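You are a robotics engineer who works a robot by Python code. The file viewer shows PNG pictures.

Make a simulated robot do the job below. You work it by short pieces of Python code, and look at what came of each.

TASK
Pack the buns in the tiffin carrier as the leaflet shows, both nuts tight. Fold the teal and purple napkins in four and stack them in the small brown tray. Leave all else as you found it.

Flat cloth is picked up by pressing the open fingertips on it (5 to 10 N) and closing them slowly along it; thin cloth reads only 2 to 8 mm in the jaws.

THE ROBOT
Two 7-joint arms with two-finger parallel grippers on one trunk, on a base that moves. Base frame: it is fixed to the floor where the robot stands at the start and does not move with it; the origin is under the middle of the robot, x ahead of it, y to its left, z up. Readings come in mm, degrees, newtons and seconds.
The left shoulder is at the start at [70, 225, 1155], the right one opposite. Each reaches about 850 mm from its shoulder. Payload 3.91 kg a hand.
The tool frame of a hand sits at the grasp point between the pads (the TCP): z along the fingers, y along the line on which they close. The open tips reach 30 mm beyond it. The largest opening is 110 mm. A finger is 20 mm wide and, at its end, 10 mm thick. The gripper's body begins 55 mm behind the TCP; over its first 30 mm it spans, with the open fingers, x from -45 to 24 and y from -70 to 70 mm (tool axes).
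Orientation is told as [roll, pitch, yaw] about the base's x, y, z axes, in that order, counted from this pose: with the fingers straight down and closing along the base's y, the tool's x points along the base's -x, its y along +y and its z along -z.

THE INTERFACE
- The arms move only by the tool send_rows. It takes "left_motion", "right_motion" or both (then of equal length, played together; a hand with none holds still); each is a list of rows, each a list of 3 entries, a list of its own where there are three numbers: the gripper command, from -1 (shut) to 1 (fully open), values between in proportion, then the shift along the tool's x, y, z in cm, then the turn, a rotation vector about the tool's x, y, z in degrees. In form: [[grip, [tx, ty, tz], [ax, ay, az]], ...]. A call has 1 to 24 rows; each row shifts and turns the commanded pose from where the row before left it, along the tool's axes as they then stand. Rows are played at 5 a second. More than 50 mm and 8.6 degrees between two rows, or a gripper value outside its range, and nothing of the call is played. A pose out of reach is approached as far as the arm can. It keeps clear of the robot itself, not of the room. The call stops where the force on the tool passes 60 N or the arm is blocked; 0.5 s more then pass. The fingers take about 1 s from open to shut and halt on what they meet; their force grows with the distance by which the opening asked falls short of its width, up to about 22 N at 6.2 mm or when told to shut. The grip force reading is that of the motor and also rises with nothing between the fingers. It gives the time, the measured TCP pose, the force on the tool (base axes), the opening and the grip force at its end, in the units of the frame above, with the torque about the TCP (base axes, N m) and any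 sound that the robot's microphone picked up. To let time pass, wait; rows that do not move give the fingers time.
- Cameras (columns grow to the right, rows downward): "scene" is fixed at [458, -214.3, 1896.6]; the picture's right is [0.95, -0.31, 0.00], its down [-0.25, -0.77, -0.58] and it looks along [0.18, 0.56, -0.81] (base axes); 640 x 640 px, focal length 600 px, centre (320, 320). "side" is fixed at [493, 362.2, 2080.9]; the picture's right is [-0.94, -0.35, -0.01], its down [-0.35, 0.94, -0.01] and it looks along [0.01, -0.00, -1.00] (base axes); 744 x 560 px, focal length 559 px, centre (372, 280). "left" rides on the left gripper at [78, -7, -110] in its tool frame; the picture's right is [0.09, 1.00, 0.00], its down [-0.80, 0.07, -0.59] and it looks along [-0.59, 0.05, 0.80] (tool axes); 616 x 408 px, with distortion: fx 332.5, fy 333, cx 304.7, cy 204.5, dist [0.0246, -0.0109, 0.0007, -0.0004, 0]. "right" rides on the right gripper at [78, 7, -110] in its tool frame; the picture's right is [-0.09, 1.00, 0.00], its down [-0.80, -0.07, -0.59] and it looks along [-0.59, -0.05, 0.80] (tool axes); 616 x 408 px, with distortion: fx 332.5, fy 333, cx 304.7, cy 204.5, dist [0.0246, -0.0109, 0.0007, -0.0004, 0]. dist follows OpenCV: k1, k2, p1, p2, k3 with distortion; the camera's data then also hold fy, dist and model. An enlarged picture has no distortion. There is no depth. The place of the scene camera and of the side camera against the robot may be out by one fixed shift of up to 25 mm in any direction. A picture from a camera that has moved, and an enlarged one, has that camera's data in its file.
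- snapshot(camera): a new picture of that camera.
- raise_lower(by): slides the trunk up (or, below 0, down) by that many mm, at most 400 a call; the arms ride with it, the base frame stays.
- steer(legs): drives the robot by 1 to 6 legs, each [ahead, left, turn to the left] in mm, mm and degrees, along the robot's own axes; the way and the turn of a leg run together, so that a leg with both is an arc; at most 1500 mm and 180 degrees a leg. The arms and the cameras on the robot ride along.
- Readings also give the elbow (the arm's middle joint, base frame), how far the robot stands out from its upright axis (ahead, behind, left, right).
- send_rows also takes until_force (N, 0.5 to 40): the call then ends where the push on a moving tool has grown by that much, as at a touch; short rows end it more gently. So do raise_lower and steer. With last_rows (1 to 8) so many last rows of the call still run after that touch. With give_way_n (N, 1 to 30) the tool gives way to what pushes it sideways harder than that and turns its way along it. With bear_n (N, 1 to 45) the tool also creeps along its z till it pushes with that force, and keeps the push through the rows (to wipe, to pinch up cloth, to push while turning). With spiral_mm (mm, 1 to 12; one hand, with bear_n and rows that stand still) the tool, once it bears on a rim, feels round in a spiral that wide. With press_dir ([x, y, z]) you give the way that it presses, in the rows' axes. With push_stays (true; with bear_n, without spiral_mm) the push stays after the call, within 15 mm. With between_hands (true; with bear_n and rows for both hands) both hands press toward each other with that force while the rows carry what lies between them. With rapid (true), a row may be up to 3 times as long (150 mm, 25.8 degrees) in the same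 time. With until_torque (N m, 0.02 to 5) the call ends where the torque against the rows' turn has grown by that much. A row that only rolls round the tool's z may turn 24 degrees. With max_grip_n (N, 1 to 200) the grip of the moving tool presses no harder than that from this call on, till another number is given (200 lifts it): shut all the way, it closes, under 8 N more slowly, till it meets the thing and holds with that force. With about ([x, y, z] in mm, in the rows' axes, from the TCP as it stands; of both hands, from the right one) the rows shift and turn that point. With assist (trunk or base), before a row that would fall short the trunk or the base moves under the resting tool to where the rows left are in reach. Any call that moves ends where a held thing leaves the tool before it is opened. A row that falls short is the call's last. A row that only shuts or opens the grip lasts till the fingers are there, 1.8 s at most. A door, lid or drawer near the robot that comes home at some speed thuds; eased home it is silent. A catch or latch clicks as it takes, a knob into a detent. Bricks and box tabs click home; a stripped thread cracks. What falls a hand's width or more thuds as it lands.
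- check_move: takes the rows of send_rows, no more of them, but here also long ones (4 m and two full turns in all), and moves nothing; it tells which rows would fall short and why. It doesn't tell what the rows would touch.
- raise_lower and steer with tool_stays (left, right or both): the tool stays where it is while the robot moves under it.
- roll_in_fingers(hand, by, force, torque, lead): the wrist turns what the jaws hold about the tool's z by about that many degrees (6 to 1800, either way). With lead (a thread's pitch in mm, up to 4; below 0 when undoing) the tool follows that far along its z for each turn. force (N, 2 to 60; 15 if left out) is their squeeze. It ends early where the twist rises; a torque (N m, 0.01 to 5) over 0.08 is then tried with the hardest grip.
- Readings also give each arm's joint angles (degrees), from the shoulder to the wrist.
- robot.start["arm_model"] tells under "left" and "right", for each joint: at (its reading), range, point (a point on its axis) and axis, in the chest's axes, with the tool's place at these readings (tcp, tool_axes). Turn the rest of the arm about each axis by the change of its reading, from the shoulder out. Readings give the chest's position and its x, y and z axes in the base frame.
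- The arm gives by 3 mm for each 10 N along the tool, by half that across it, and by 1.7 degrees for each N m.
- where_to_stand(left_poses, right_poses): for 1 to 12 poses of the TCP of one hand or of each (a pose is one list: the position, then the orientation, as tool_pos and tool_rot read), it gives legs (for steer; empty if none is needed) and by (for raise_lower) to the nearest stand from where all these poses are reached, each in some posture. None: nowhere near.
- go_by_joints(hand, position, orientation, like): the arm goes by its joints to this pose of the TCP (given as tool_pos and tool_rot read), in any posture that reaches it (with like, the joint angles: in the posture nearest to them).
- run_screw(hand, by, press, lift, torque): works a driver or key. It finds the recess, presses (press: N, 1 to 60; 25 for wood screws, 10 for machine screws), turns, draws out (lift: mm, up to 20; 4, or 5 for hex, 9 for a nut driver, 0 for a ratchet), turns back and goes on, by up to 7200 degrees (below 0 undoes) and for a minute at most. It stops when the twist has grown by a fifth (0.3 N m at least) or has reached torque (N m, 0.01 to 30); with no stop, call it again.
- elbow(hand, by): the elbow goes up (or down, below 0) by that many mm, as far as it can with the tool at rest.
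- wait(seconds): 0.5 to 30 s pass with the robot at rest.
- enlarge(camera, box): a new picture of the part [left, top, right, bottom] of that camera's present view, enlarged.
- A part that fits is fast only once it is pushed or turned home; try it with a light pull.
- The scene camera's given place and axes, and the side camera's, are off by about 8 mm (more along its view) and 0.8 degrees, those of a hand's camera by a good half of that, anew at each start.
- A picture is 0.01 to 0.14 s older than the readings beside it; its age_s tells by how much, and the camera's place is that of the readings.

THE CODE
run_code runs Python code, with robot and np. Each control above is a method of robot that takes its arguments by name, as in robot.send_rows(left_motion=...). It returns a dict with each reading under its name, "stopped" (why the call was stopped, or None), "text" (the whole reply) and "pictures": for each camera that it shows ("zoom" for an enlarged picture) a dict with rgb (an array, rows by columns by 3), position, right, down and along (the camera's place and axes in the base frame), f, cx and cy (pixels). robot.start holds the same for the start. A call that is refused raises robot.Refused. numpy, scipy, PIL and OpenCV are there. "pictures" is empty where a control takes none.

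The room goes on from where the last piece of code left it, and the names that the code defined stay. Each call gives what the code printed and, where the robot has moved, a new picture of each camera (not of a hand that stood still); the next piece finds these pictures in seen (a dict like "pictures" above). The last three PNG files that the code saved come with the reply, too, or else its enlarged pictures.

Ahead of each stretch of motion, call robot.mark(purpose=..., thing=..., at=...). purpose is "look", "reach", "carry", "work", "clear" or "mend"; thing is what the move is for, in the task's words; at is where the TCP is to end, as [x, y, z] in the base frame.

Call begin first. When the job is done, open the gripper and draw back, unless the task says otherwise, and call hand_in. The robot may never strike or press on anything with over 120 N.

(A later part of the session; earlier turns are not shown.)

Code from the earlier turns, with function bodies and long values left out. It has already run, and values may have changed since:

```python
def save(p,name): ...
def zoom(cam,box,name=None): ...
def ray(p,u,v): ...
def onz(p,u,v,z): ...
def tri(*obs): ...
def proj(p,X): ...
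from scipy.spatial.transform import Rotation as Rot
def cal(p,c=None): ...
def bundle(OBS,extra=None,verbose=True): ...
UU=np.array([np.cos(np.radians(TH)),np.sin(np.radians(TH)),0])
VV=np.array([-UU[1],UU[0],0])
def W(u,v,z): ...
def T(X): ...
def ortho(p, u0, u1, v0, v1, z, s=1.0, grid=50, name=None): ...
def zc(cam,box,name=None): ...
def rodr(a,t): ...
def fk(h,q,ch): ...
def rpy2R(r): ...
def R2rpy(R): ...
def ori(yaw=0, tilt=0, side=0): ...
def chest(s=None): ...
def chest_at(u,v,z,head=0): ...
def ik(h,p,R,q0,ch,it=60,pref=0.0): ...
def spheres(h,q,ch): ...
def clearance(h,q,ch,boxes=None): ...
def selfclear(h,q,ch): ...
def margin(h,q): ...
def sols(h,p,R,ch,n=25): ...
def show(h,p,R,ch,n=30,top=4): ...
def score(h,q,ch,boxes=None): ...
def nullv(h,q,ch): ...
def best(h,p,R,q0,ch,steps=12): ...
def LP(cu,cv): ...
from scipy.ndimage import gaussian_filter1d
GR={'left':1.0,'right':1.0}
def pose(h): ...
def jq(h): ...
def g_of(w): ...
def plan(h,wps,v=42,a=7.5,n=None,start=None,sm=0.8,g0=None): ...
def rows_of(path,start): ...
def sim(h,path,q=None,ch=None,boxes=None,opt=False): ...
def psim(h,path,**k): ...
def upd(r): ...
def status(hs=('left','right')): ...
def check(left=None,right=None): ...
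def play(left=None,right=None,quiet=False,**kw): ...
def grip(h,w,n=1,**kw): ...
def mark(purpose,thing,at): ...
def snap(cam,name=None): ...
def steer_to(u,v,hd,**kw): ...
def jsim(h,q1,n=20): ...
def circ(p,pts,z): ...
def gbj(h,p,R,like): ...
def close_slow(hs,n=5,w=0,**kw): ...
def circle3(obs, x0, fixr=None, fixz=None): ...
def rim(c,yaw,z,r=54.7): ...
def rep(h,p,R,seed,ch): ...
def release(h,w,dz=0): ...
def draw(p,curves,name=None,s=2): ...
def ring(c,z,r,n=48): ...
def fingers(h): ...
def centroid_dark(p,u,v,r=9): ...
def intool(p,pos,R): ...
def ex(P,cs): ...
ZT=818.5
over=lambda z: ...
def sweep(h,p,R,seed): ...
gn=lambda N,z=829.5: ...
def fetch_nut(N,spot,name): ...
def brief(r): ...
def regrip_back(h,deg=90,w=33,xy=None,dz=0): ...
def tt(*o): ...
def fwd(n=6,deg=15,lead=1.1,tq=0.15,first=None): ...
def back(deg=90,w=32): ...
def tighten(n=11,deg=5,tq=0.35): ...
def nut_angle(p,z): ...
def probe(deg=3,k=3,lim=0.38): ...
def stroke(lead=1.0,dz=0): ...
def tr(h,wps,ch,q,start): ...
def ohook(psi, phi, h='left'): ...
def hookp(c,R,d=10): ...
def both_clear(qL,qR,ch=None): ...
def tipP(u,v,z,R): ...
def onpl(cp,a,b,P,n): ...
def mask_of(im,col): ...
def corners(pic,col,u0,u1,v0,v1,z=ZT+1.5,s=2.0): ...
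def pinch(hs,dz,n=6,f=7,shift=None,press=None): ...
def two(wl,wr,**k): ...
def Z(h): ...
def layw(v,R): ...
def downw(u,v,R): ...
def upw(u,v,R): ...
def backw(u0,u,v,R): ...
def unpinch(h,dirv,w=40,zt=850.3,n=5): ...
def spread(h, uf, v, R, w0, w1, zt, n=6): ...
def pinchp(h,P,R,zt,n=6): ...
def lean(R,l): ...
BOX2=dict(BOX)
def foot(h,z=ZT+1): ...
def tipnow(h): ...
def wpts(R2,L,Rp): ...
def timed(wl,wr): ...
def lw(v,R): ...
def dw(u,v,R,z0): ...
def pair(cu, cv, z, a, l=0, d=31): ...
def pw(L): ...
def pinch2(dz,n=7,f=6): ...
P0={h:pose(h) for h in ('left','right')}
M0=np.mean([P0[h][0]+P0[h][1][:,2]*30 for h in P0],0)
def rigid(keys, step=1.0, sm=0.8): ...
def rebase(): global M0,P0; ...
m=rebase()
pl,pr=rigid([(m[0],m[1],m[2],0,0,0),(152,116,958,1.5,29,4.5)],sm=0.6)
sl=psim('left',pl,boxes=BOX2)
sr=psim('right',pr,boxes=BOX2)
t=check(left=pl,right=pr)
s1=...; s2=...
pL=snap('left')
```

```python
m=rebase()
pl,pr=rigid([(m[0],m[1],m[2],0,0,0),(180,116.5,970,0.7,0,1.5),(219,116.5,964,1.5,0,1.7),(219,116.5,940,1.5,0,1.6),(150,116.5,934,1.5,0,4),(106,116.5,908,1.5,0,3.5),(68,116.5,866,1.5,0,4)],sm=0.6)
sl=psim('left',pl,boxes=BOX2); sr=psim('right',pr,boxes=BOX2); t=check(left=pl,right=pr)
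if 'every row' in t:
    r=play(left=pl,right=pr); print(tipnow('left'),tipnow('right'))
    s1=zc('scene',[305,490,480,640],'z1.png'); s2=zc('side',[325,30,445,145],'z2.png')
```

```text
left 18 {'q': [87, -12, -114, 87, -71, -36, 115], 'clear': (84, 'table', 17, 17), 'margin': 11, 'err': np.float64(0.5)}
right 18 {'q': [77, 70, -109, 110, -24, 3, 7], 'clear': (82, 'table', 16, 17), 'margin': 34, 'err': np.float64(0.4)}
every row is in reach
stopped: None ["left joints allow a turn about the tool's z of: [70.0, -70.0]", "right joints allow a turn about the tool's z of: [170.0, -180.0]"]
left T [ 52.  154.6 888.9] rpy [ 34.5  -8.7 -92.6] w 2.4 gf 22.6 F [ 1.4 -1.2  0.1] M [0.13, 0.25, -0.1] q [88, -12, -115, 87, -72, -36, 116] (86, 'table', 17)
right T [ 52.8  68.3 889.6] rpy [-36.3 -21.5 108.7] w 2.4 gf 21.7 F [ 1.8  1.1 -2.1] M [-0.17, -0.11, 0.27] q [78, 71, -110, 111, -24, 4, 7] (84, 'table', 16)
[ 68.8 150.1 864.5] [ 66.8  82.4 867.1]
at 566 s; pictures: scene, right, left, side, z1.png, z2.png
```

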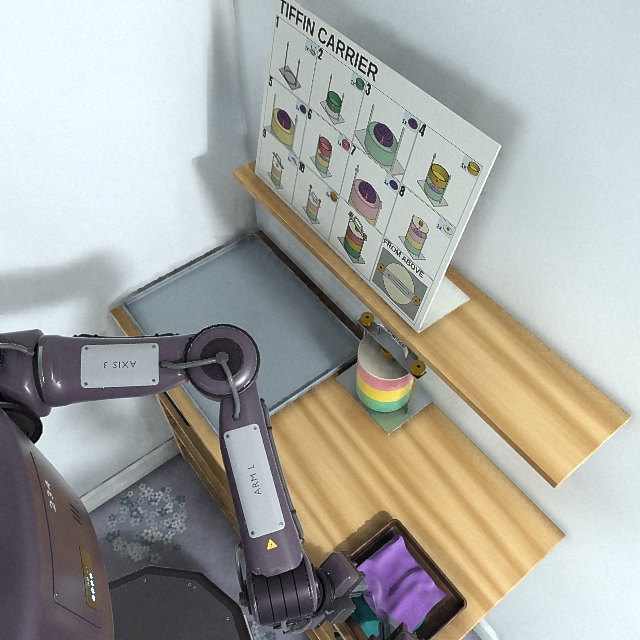

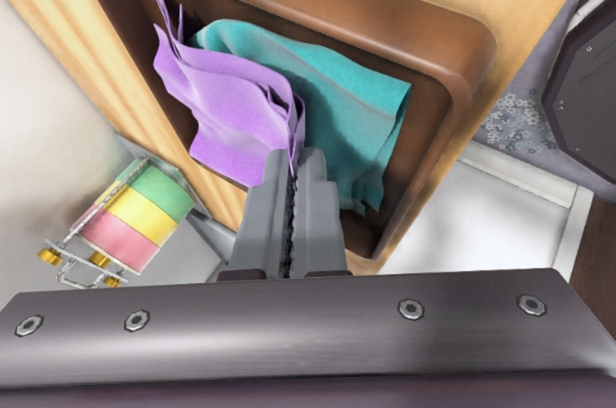

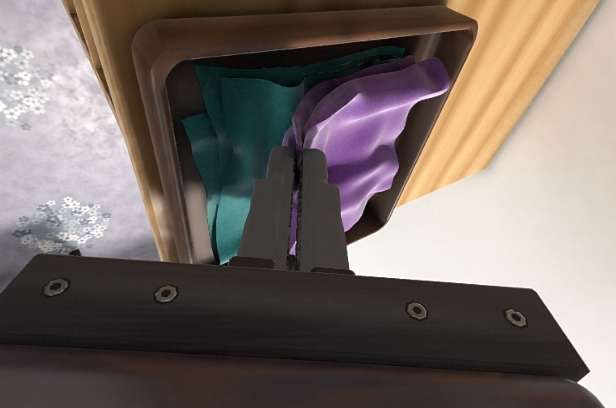

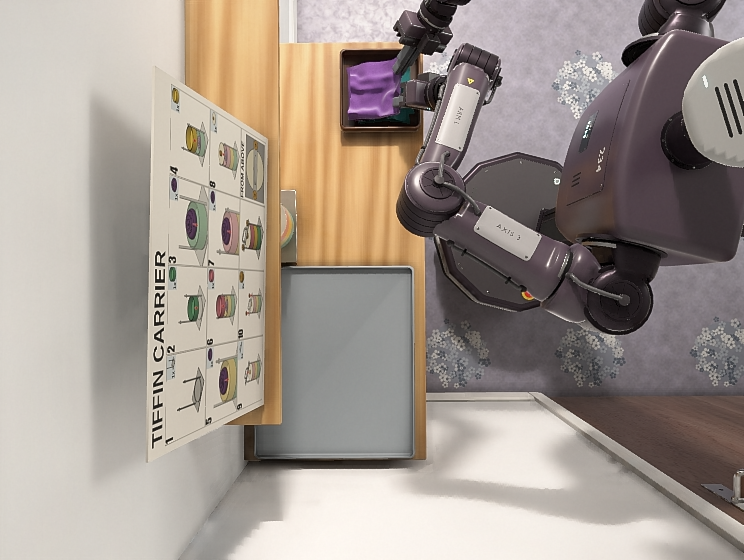

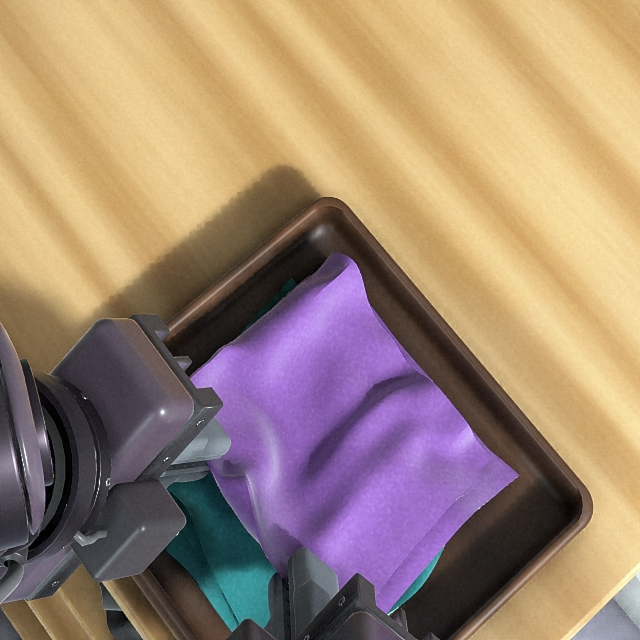

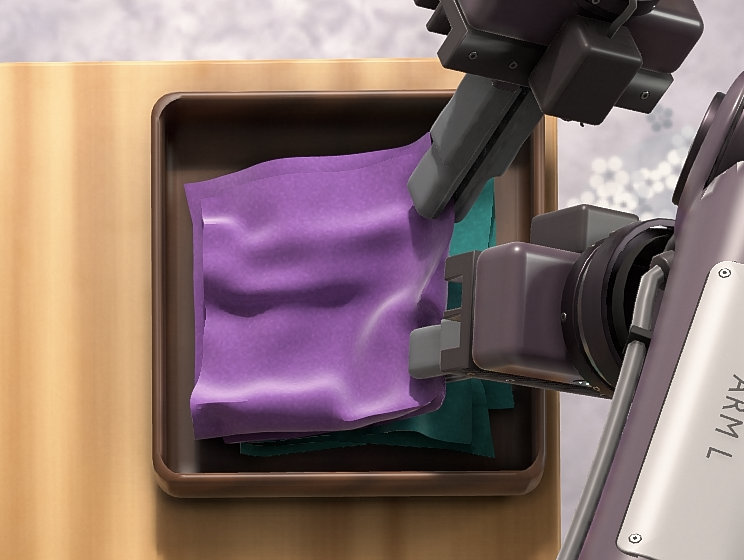

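```python
m=rebase()
pl,pr=rigid([(m[0],m[1],m[2],0,0,0),(55,116.5,850,0,0,2.5)],sm=0.5)
r=play(left=pl,right=pr,quiet=True)
out={}
for h,side in (('left',1),('right',-1)):
    p,R=pose(h); pre,kw=release(h,18)
    out[h]=pre+plan(h,[(p-R[:,2]*16-UU*6,R,None,7),(p-R[:,2]*45-UU*10+VV*side*6,R,None,14),(p+[0,0,75]-UU*45+VV*side*110,R,g_of(40),32)],sm=0.6,**kw)
psim('left',out['left']); psim('right',out['right']); check(left=out['left'],right=out['right'])
mark('clear','purple napkin',out['right'][-1][0])
r=play(left=out['left'],right=out['right'])
s1=zc('scene',[305,490,480,640],'z1.png'); s2=zc('side',[335,40,435,140],'z2.png')
a=ortho(s1,15,195,20,200,838,4,grid=20); b=ortho(s2,15,195,20,200,838,4,grid=20); save(np.hstack([a,b]),'o1.png')
```

```text
left 12 {'q': [100, -4, -114, 120, -84, -34, 142], 'clear': (73, 'table', 17, 0), 'margin': 0, 'err': np.float64(0.5)}
right 11 {'q': [85, 90, -106, 111, -38, 19, -3], 'clear': (70, 'table', 16, 0), 'margin': 28, 'err': np.float64(0.4)}
every row is in reach
stopped: None ["left joints allow a turn about the tool's z of: [100.0, -30.0]", "right joints allow a turn about the tool's z of: [170.0, -160.0]"]
left T [ -6.1 264.4 948.8] rpy [ 34.5  -8.8 -92.4] w 40.2 gf 0.1 F [ 1.  -1.6  0. ] M [0.21, 0.09, -0.09] q [109, -9, -119, 121, -76, -28, 146] (162, 'table', 17)
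right T [ -5.  -41.5 948.4] rpy [-36.6 -21.5 108.7] w 40.3 gf 0.2 F [ 2.   2.2 -3. ] M [-0.3, -0.2, 0.19] q [84, 91, -105, 112, -38, 19, -3] (170, 'table', 16)
at 572 s; pictures: scene, right, left, side, z1.png, z2.png, o1.png
```

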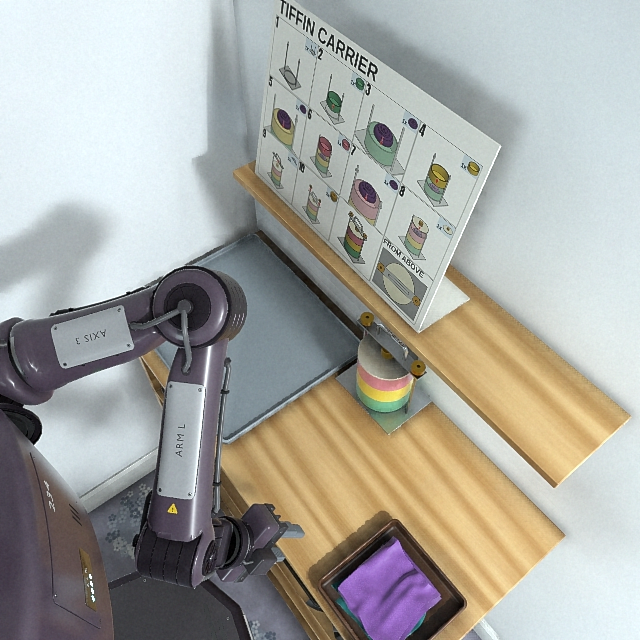

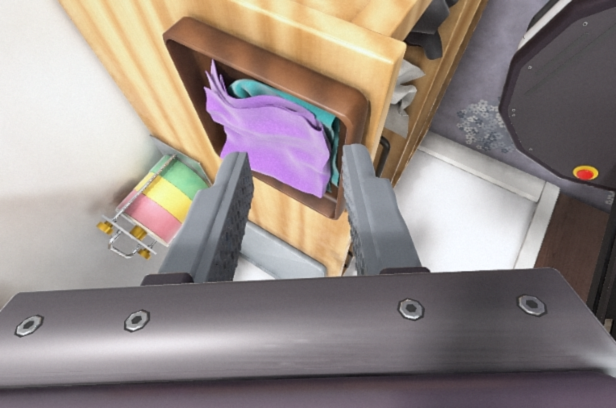

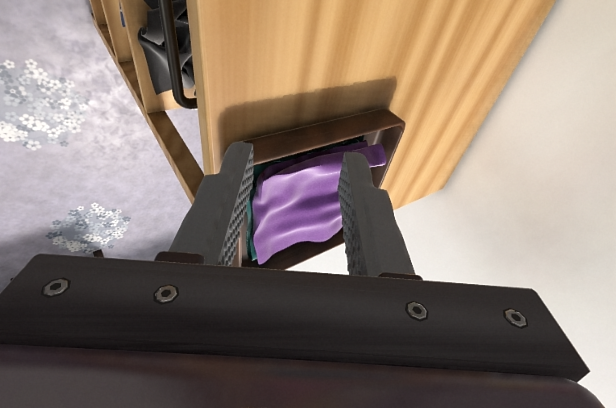

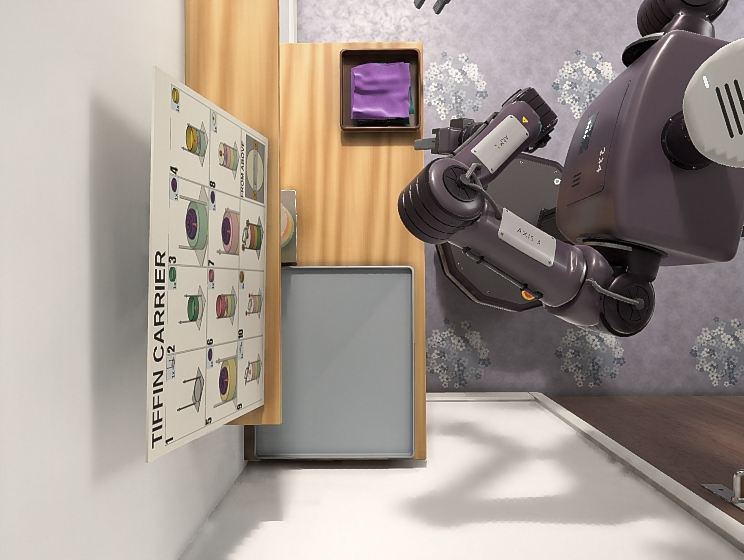

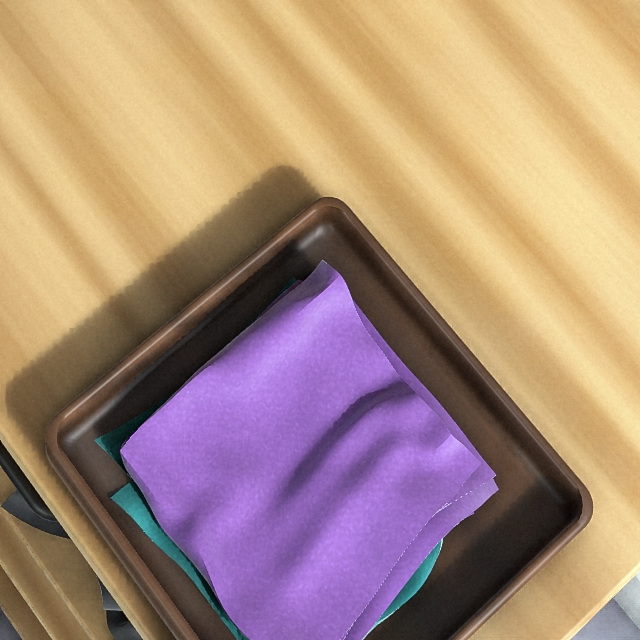

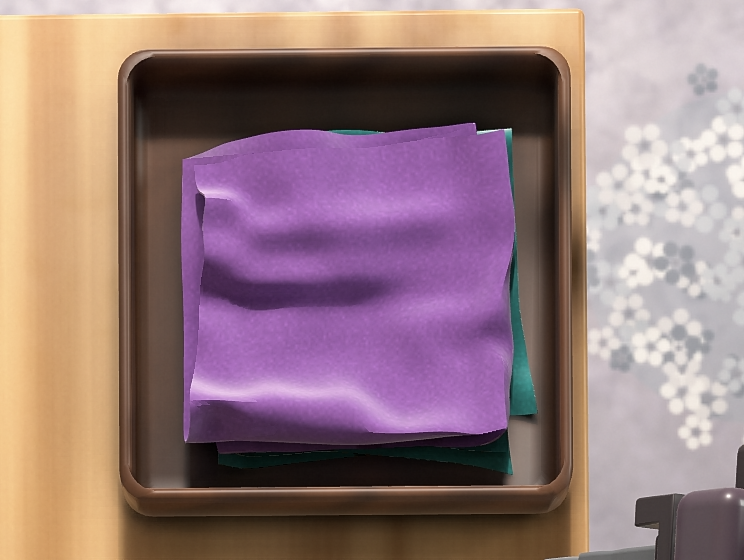

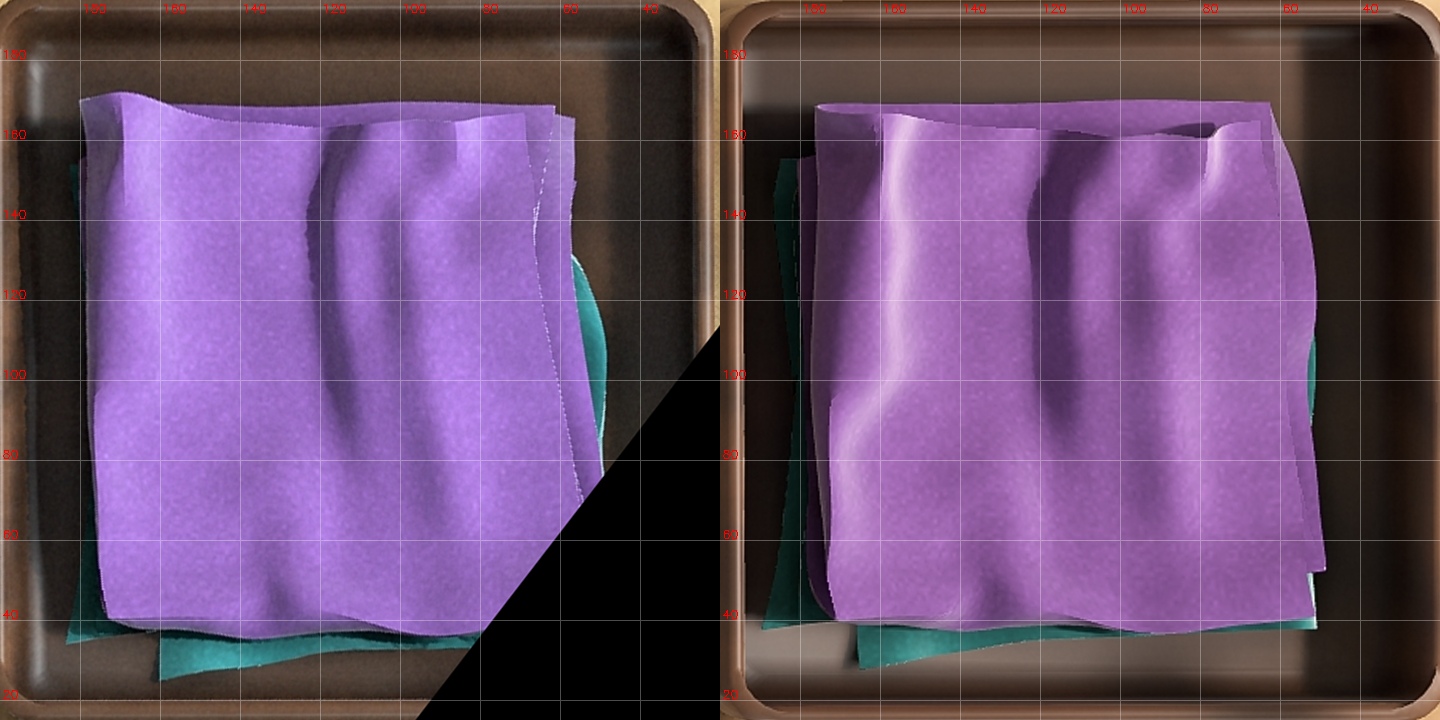

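```python
zr=zc('right',[180,30,380,210],'z1.png'); zl=zc('left',[230,110,420,280],'z2.png'); zs=zc('scene',[330,300,450,440],'z3.png')
print('purple far-left',tt((s1,323,260),(s2,186,441)),'far-right',tt((s1,494,474),(s2,183,158)),'near-left',tt((s1,120,452),(s2,507,428)))
```

```text
purple far-left (array([167.7, 178.5, 846.9]), [0.0, 0.0]) far-right (array([169. ,  62. , 836.6]), [0.3, 0.3]) near-left (array([ 39.9, 171.9, 840.6]), [0.0, 0.0])
at 572 s; pictures: z1.png, z2.png, z3.png
```

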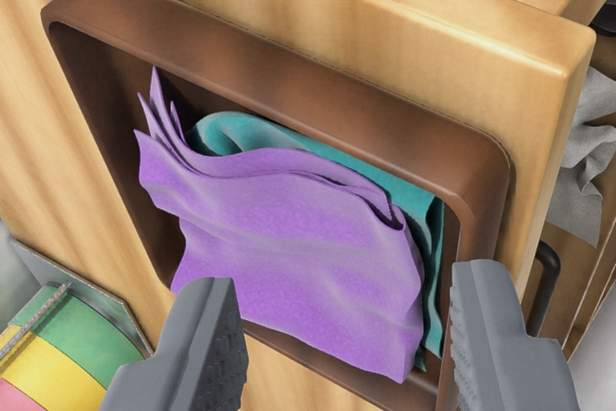

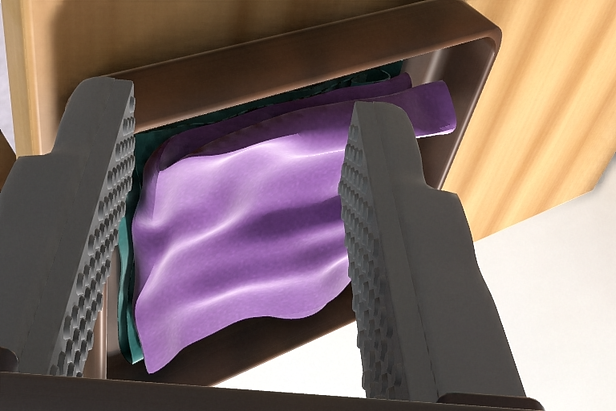

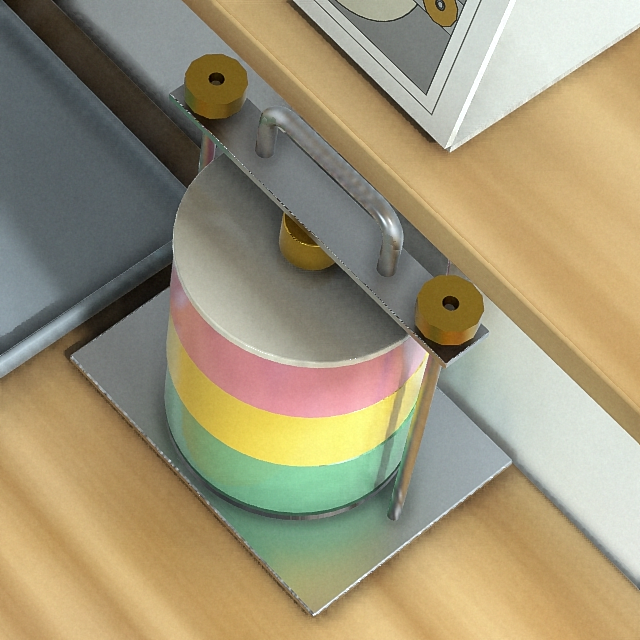

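```python
zr=zc('right',[85,150,215,295],'z1.png')
print('nut tops at z=1001.8:',T(onz(cal(zs),216,78,1001.8)),T(onz(cal(zs),451,302,1001.8)))
print('plate',[T(onz(cal(zs),a,b,ZT+3)) for a,b in ((71,358),(313,613),(511,461))])
now=snap('scene'); st=robot.start['pictures']['scene']['rgb']
save(np.hstack([st,now['rgb']]),'cmp.png')
zz=zc('scene',[340,130,470,330],'z2.png')
```

```text
nut tops at z=1001.8: [ 352.9  483.4 1001.8] [ 355.8  347.2 1001.8]
plate [array([293.7, 495.3, 821.5]), array([297.7, 334. , 821.5]), array([416.2, 335.4, 821.5])]
at 572 s; pictures: z1.png, cmp.png, z2.png
```

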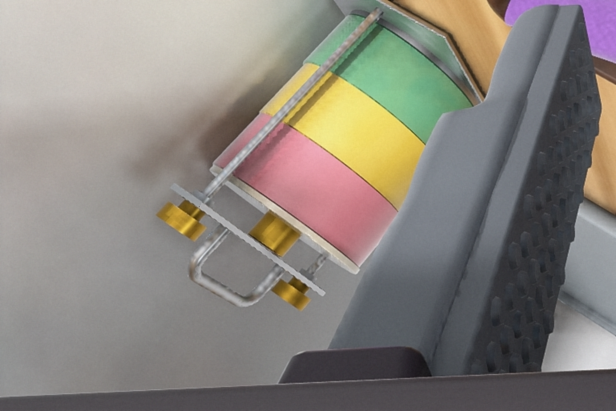

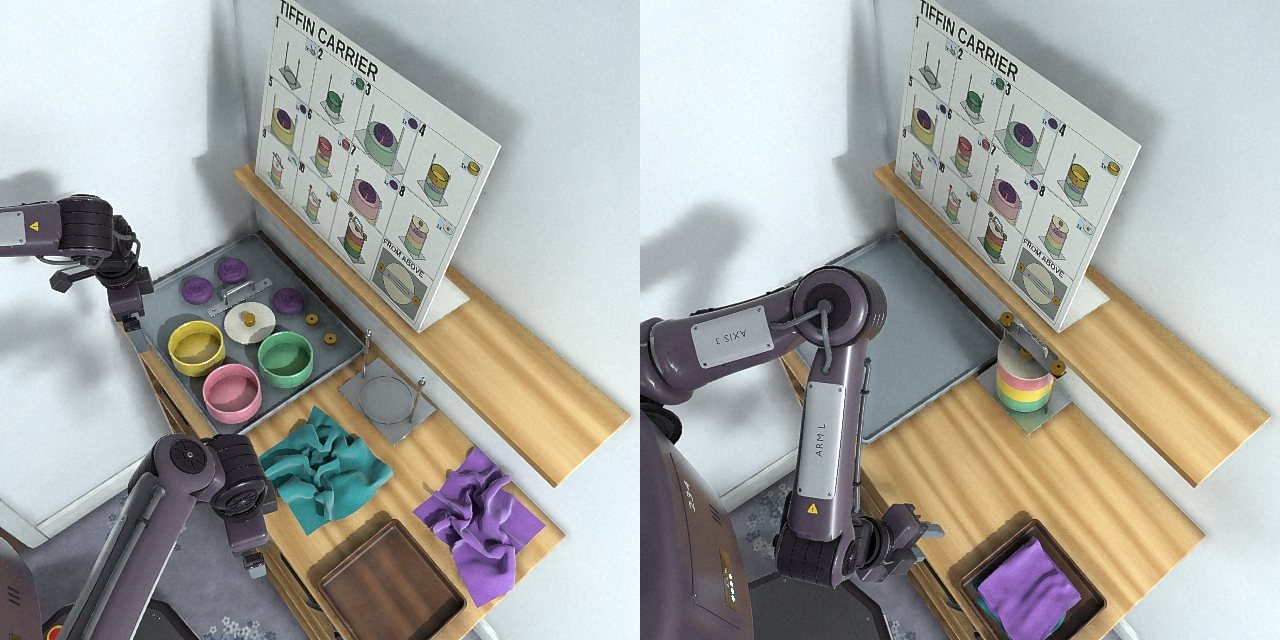

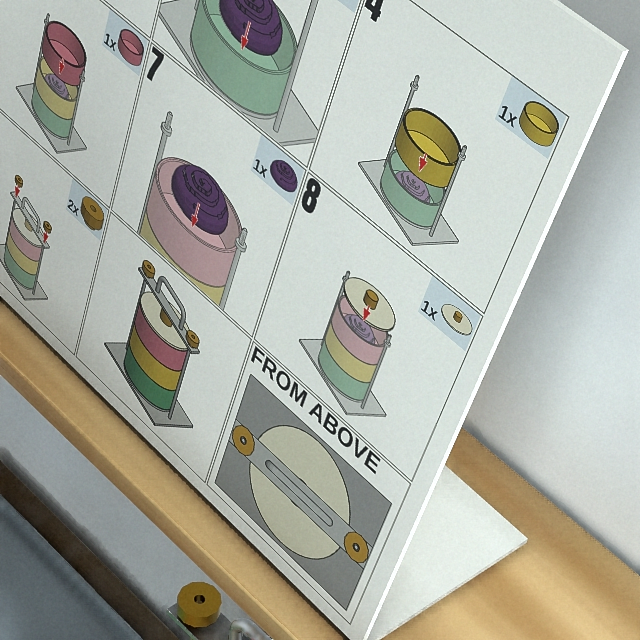

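```python
mark('clear','napkins and tiffin carrier',pose('right')[0]+[0,0,80])
r=upd(robot.raise_lower(by=80)); print(r['stopped']); status()
s2=zc('side',[335,40,435,140],'z2.png')
```

```text
None
left T [  -5.7  264.3 1027.9] rpy [ 34.4  -8.8 -92.4] w 40.2 gf 0.1 F [ 1.  -1.7 -0.4] M [0.18, 0.26, -0.02] q [109, -9, -119, 121, -76, -28, 146] (199, 'leaflet', 3)
right T [  -4.2  -42.3 1027.4] rpy [-36.6 -21.5 108.7] w 40.3 gf 0.1 F [ 2.2  1.3 -3.4] M [-0.18, -0.15, 0.15] q [81, 91, -102, 112, -38, 19, -3] (240, 'table', 16)
at 574 s; pictures: scene, right, left, side, z2.png
```

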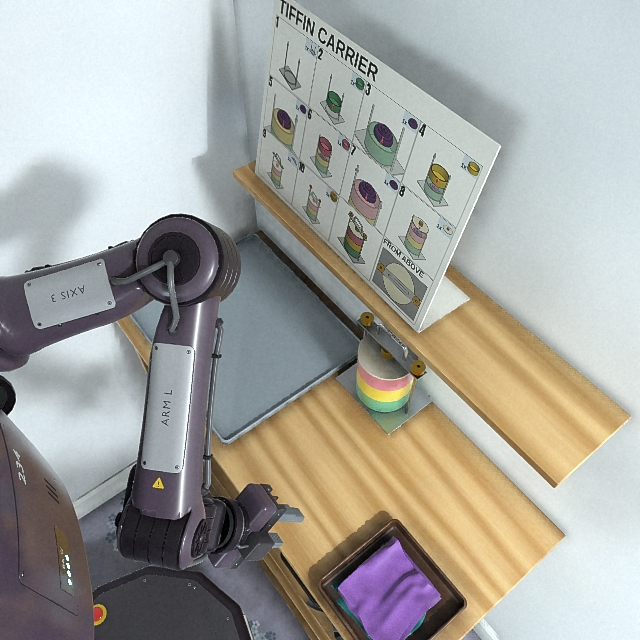

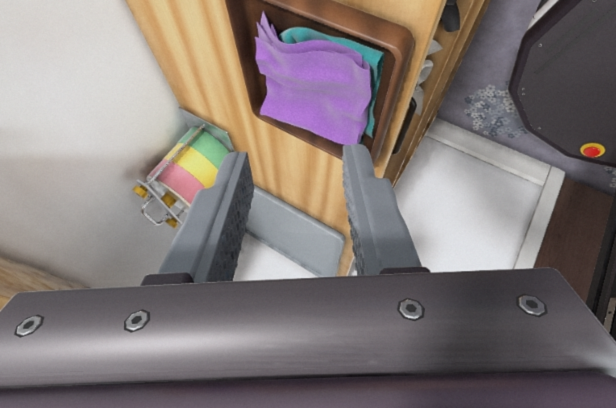

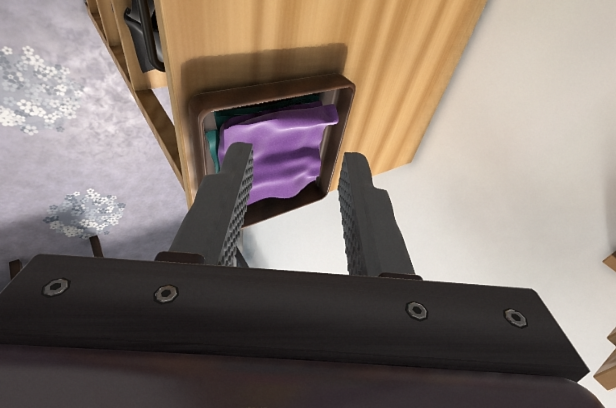

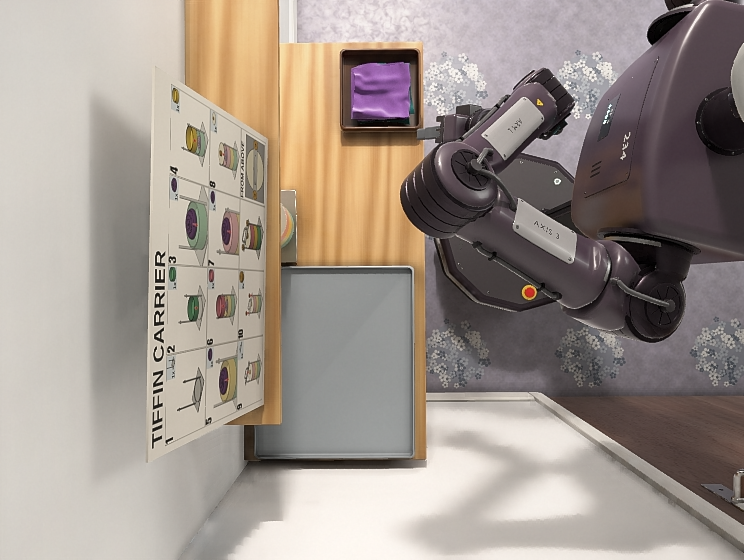

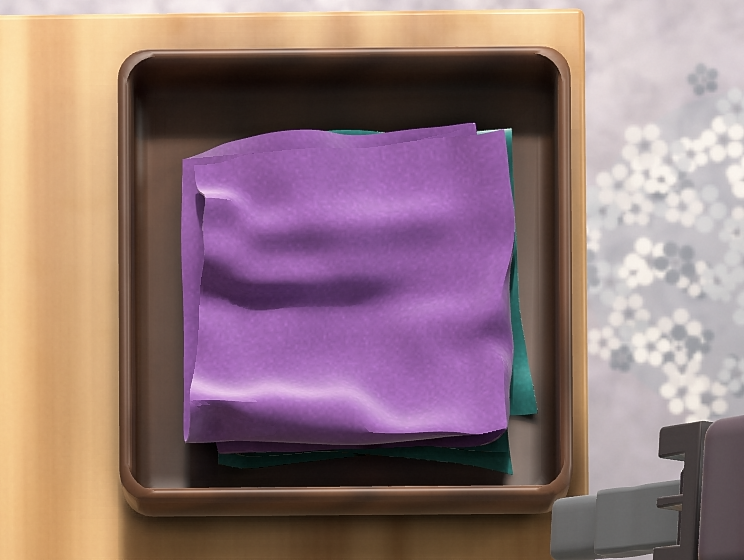

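Request:
hand_in()

```text
Handed in.
```

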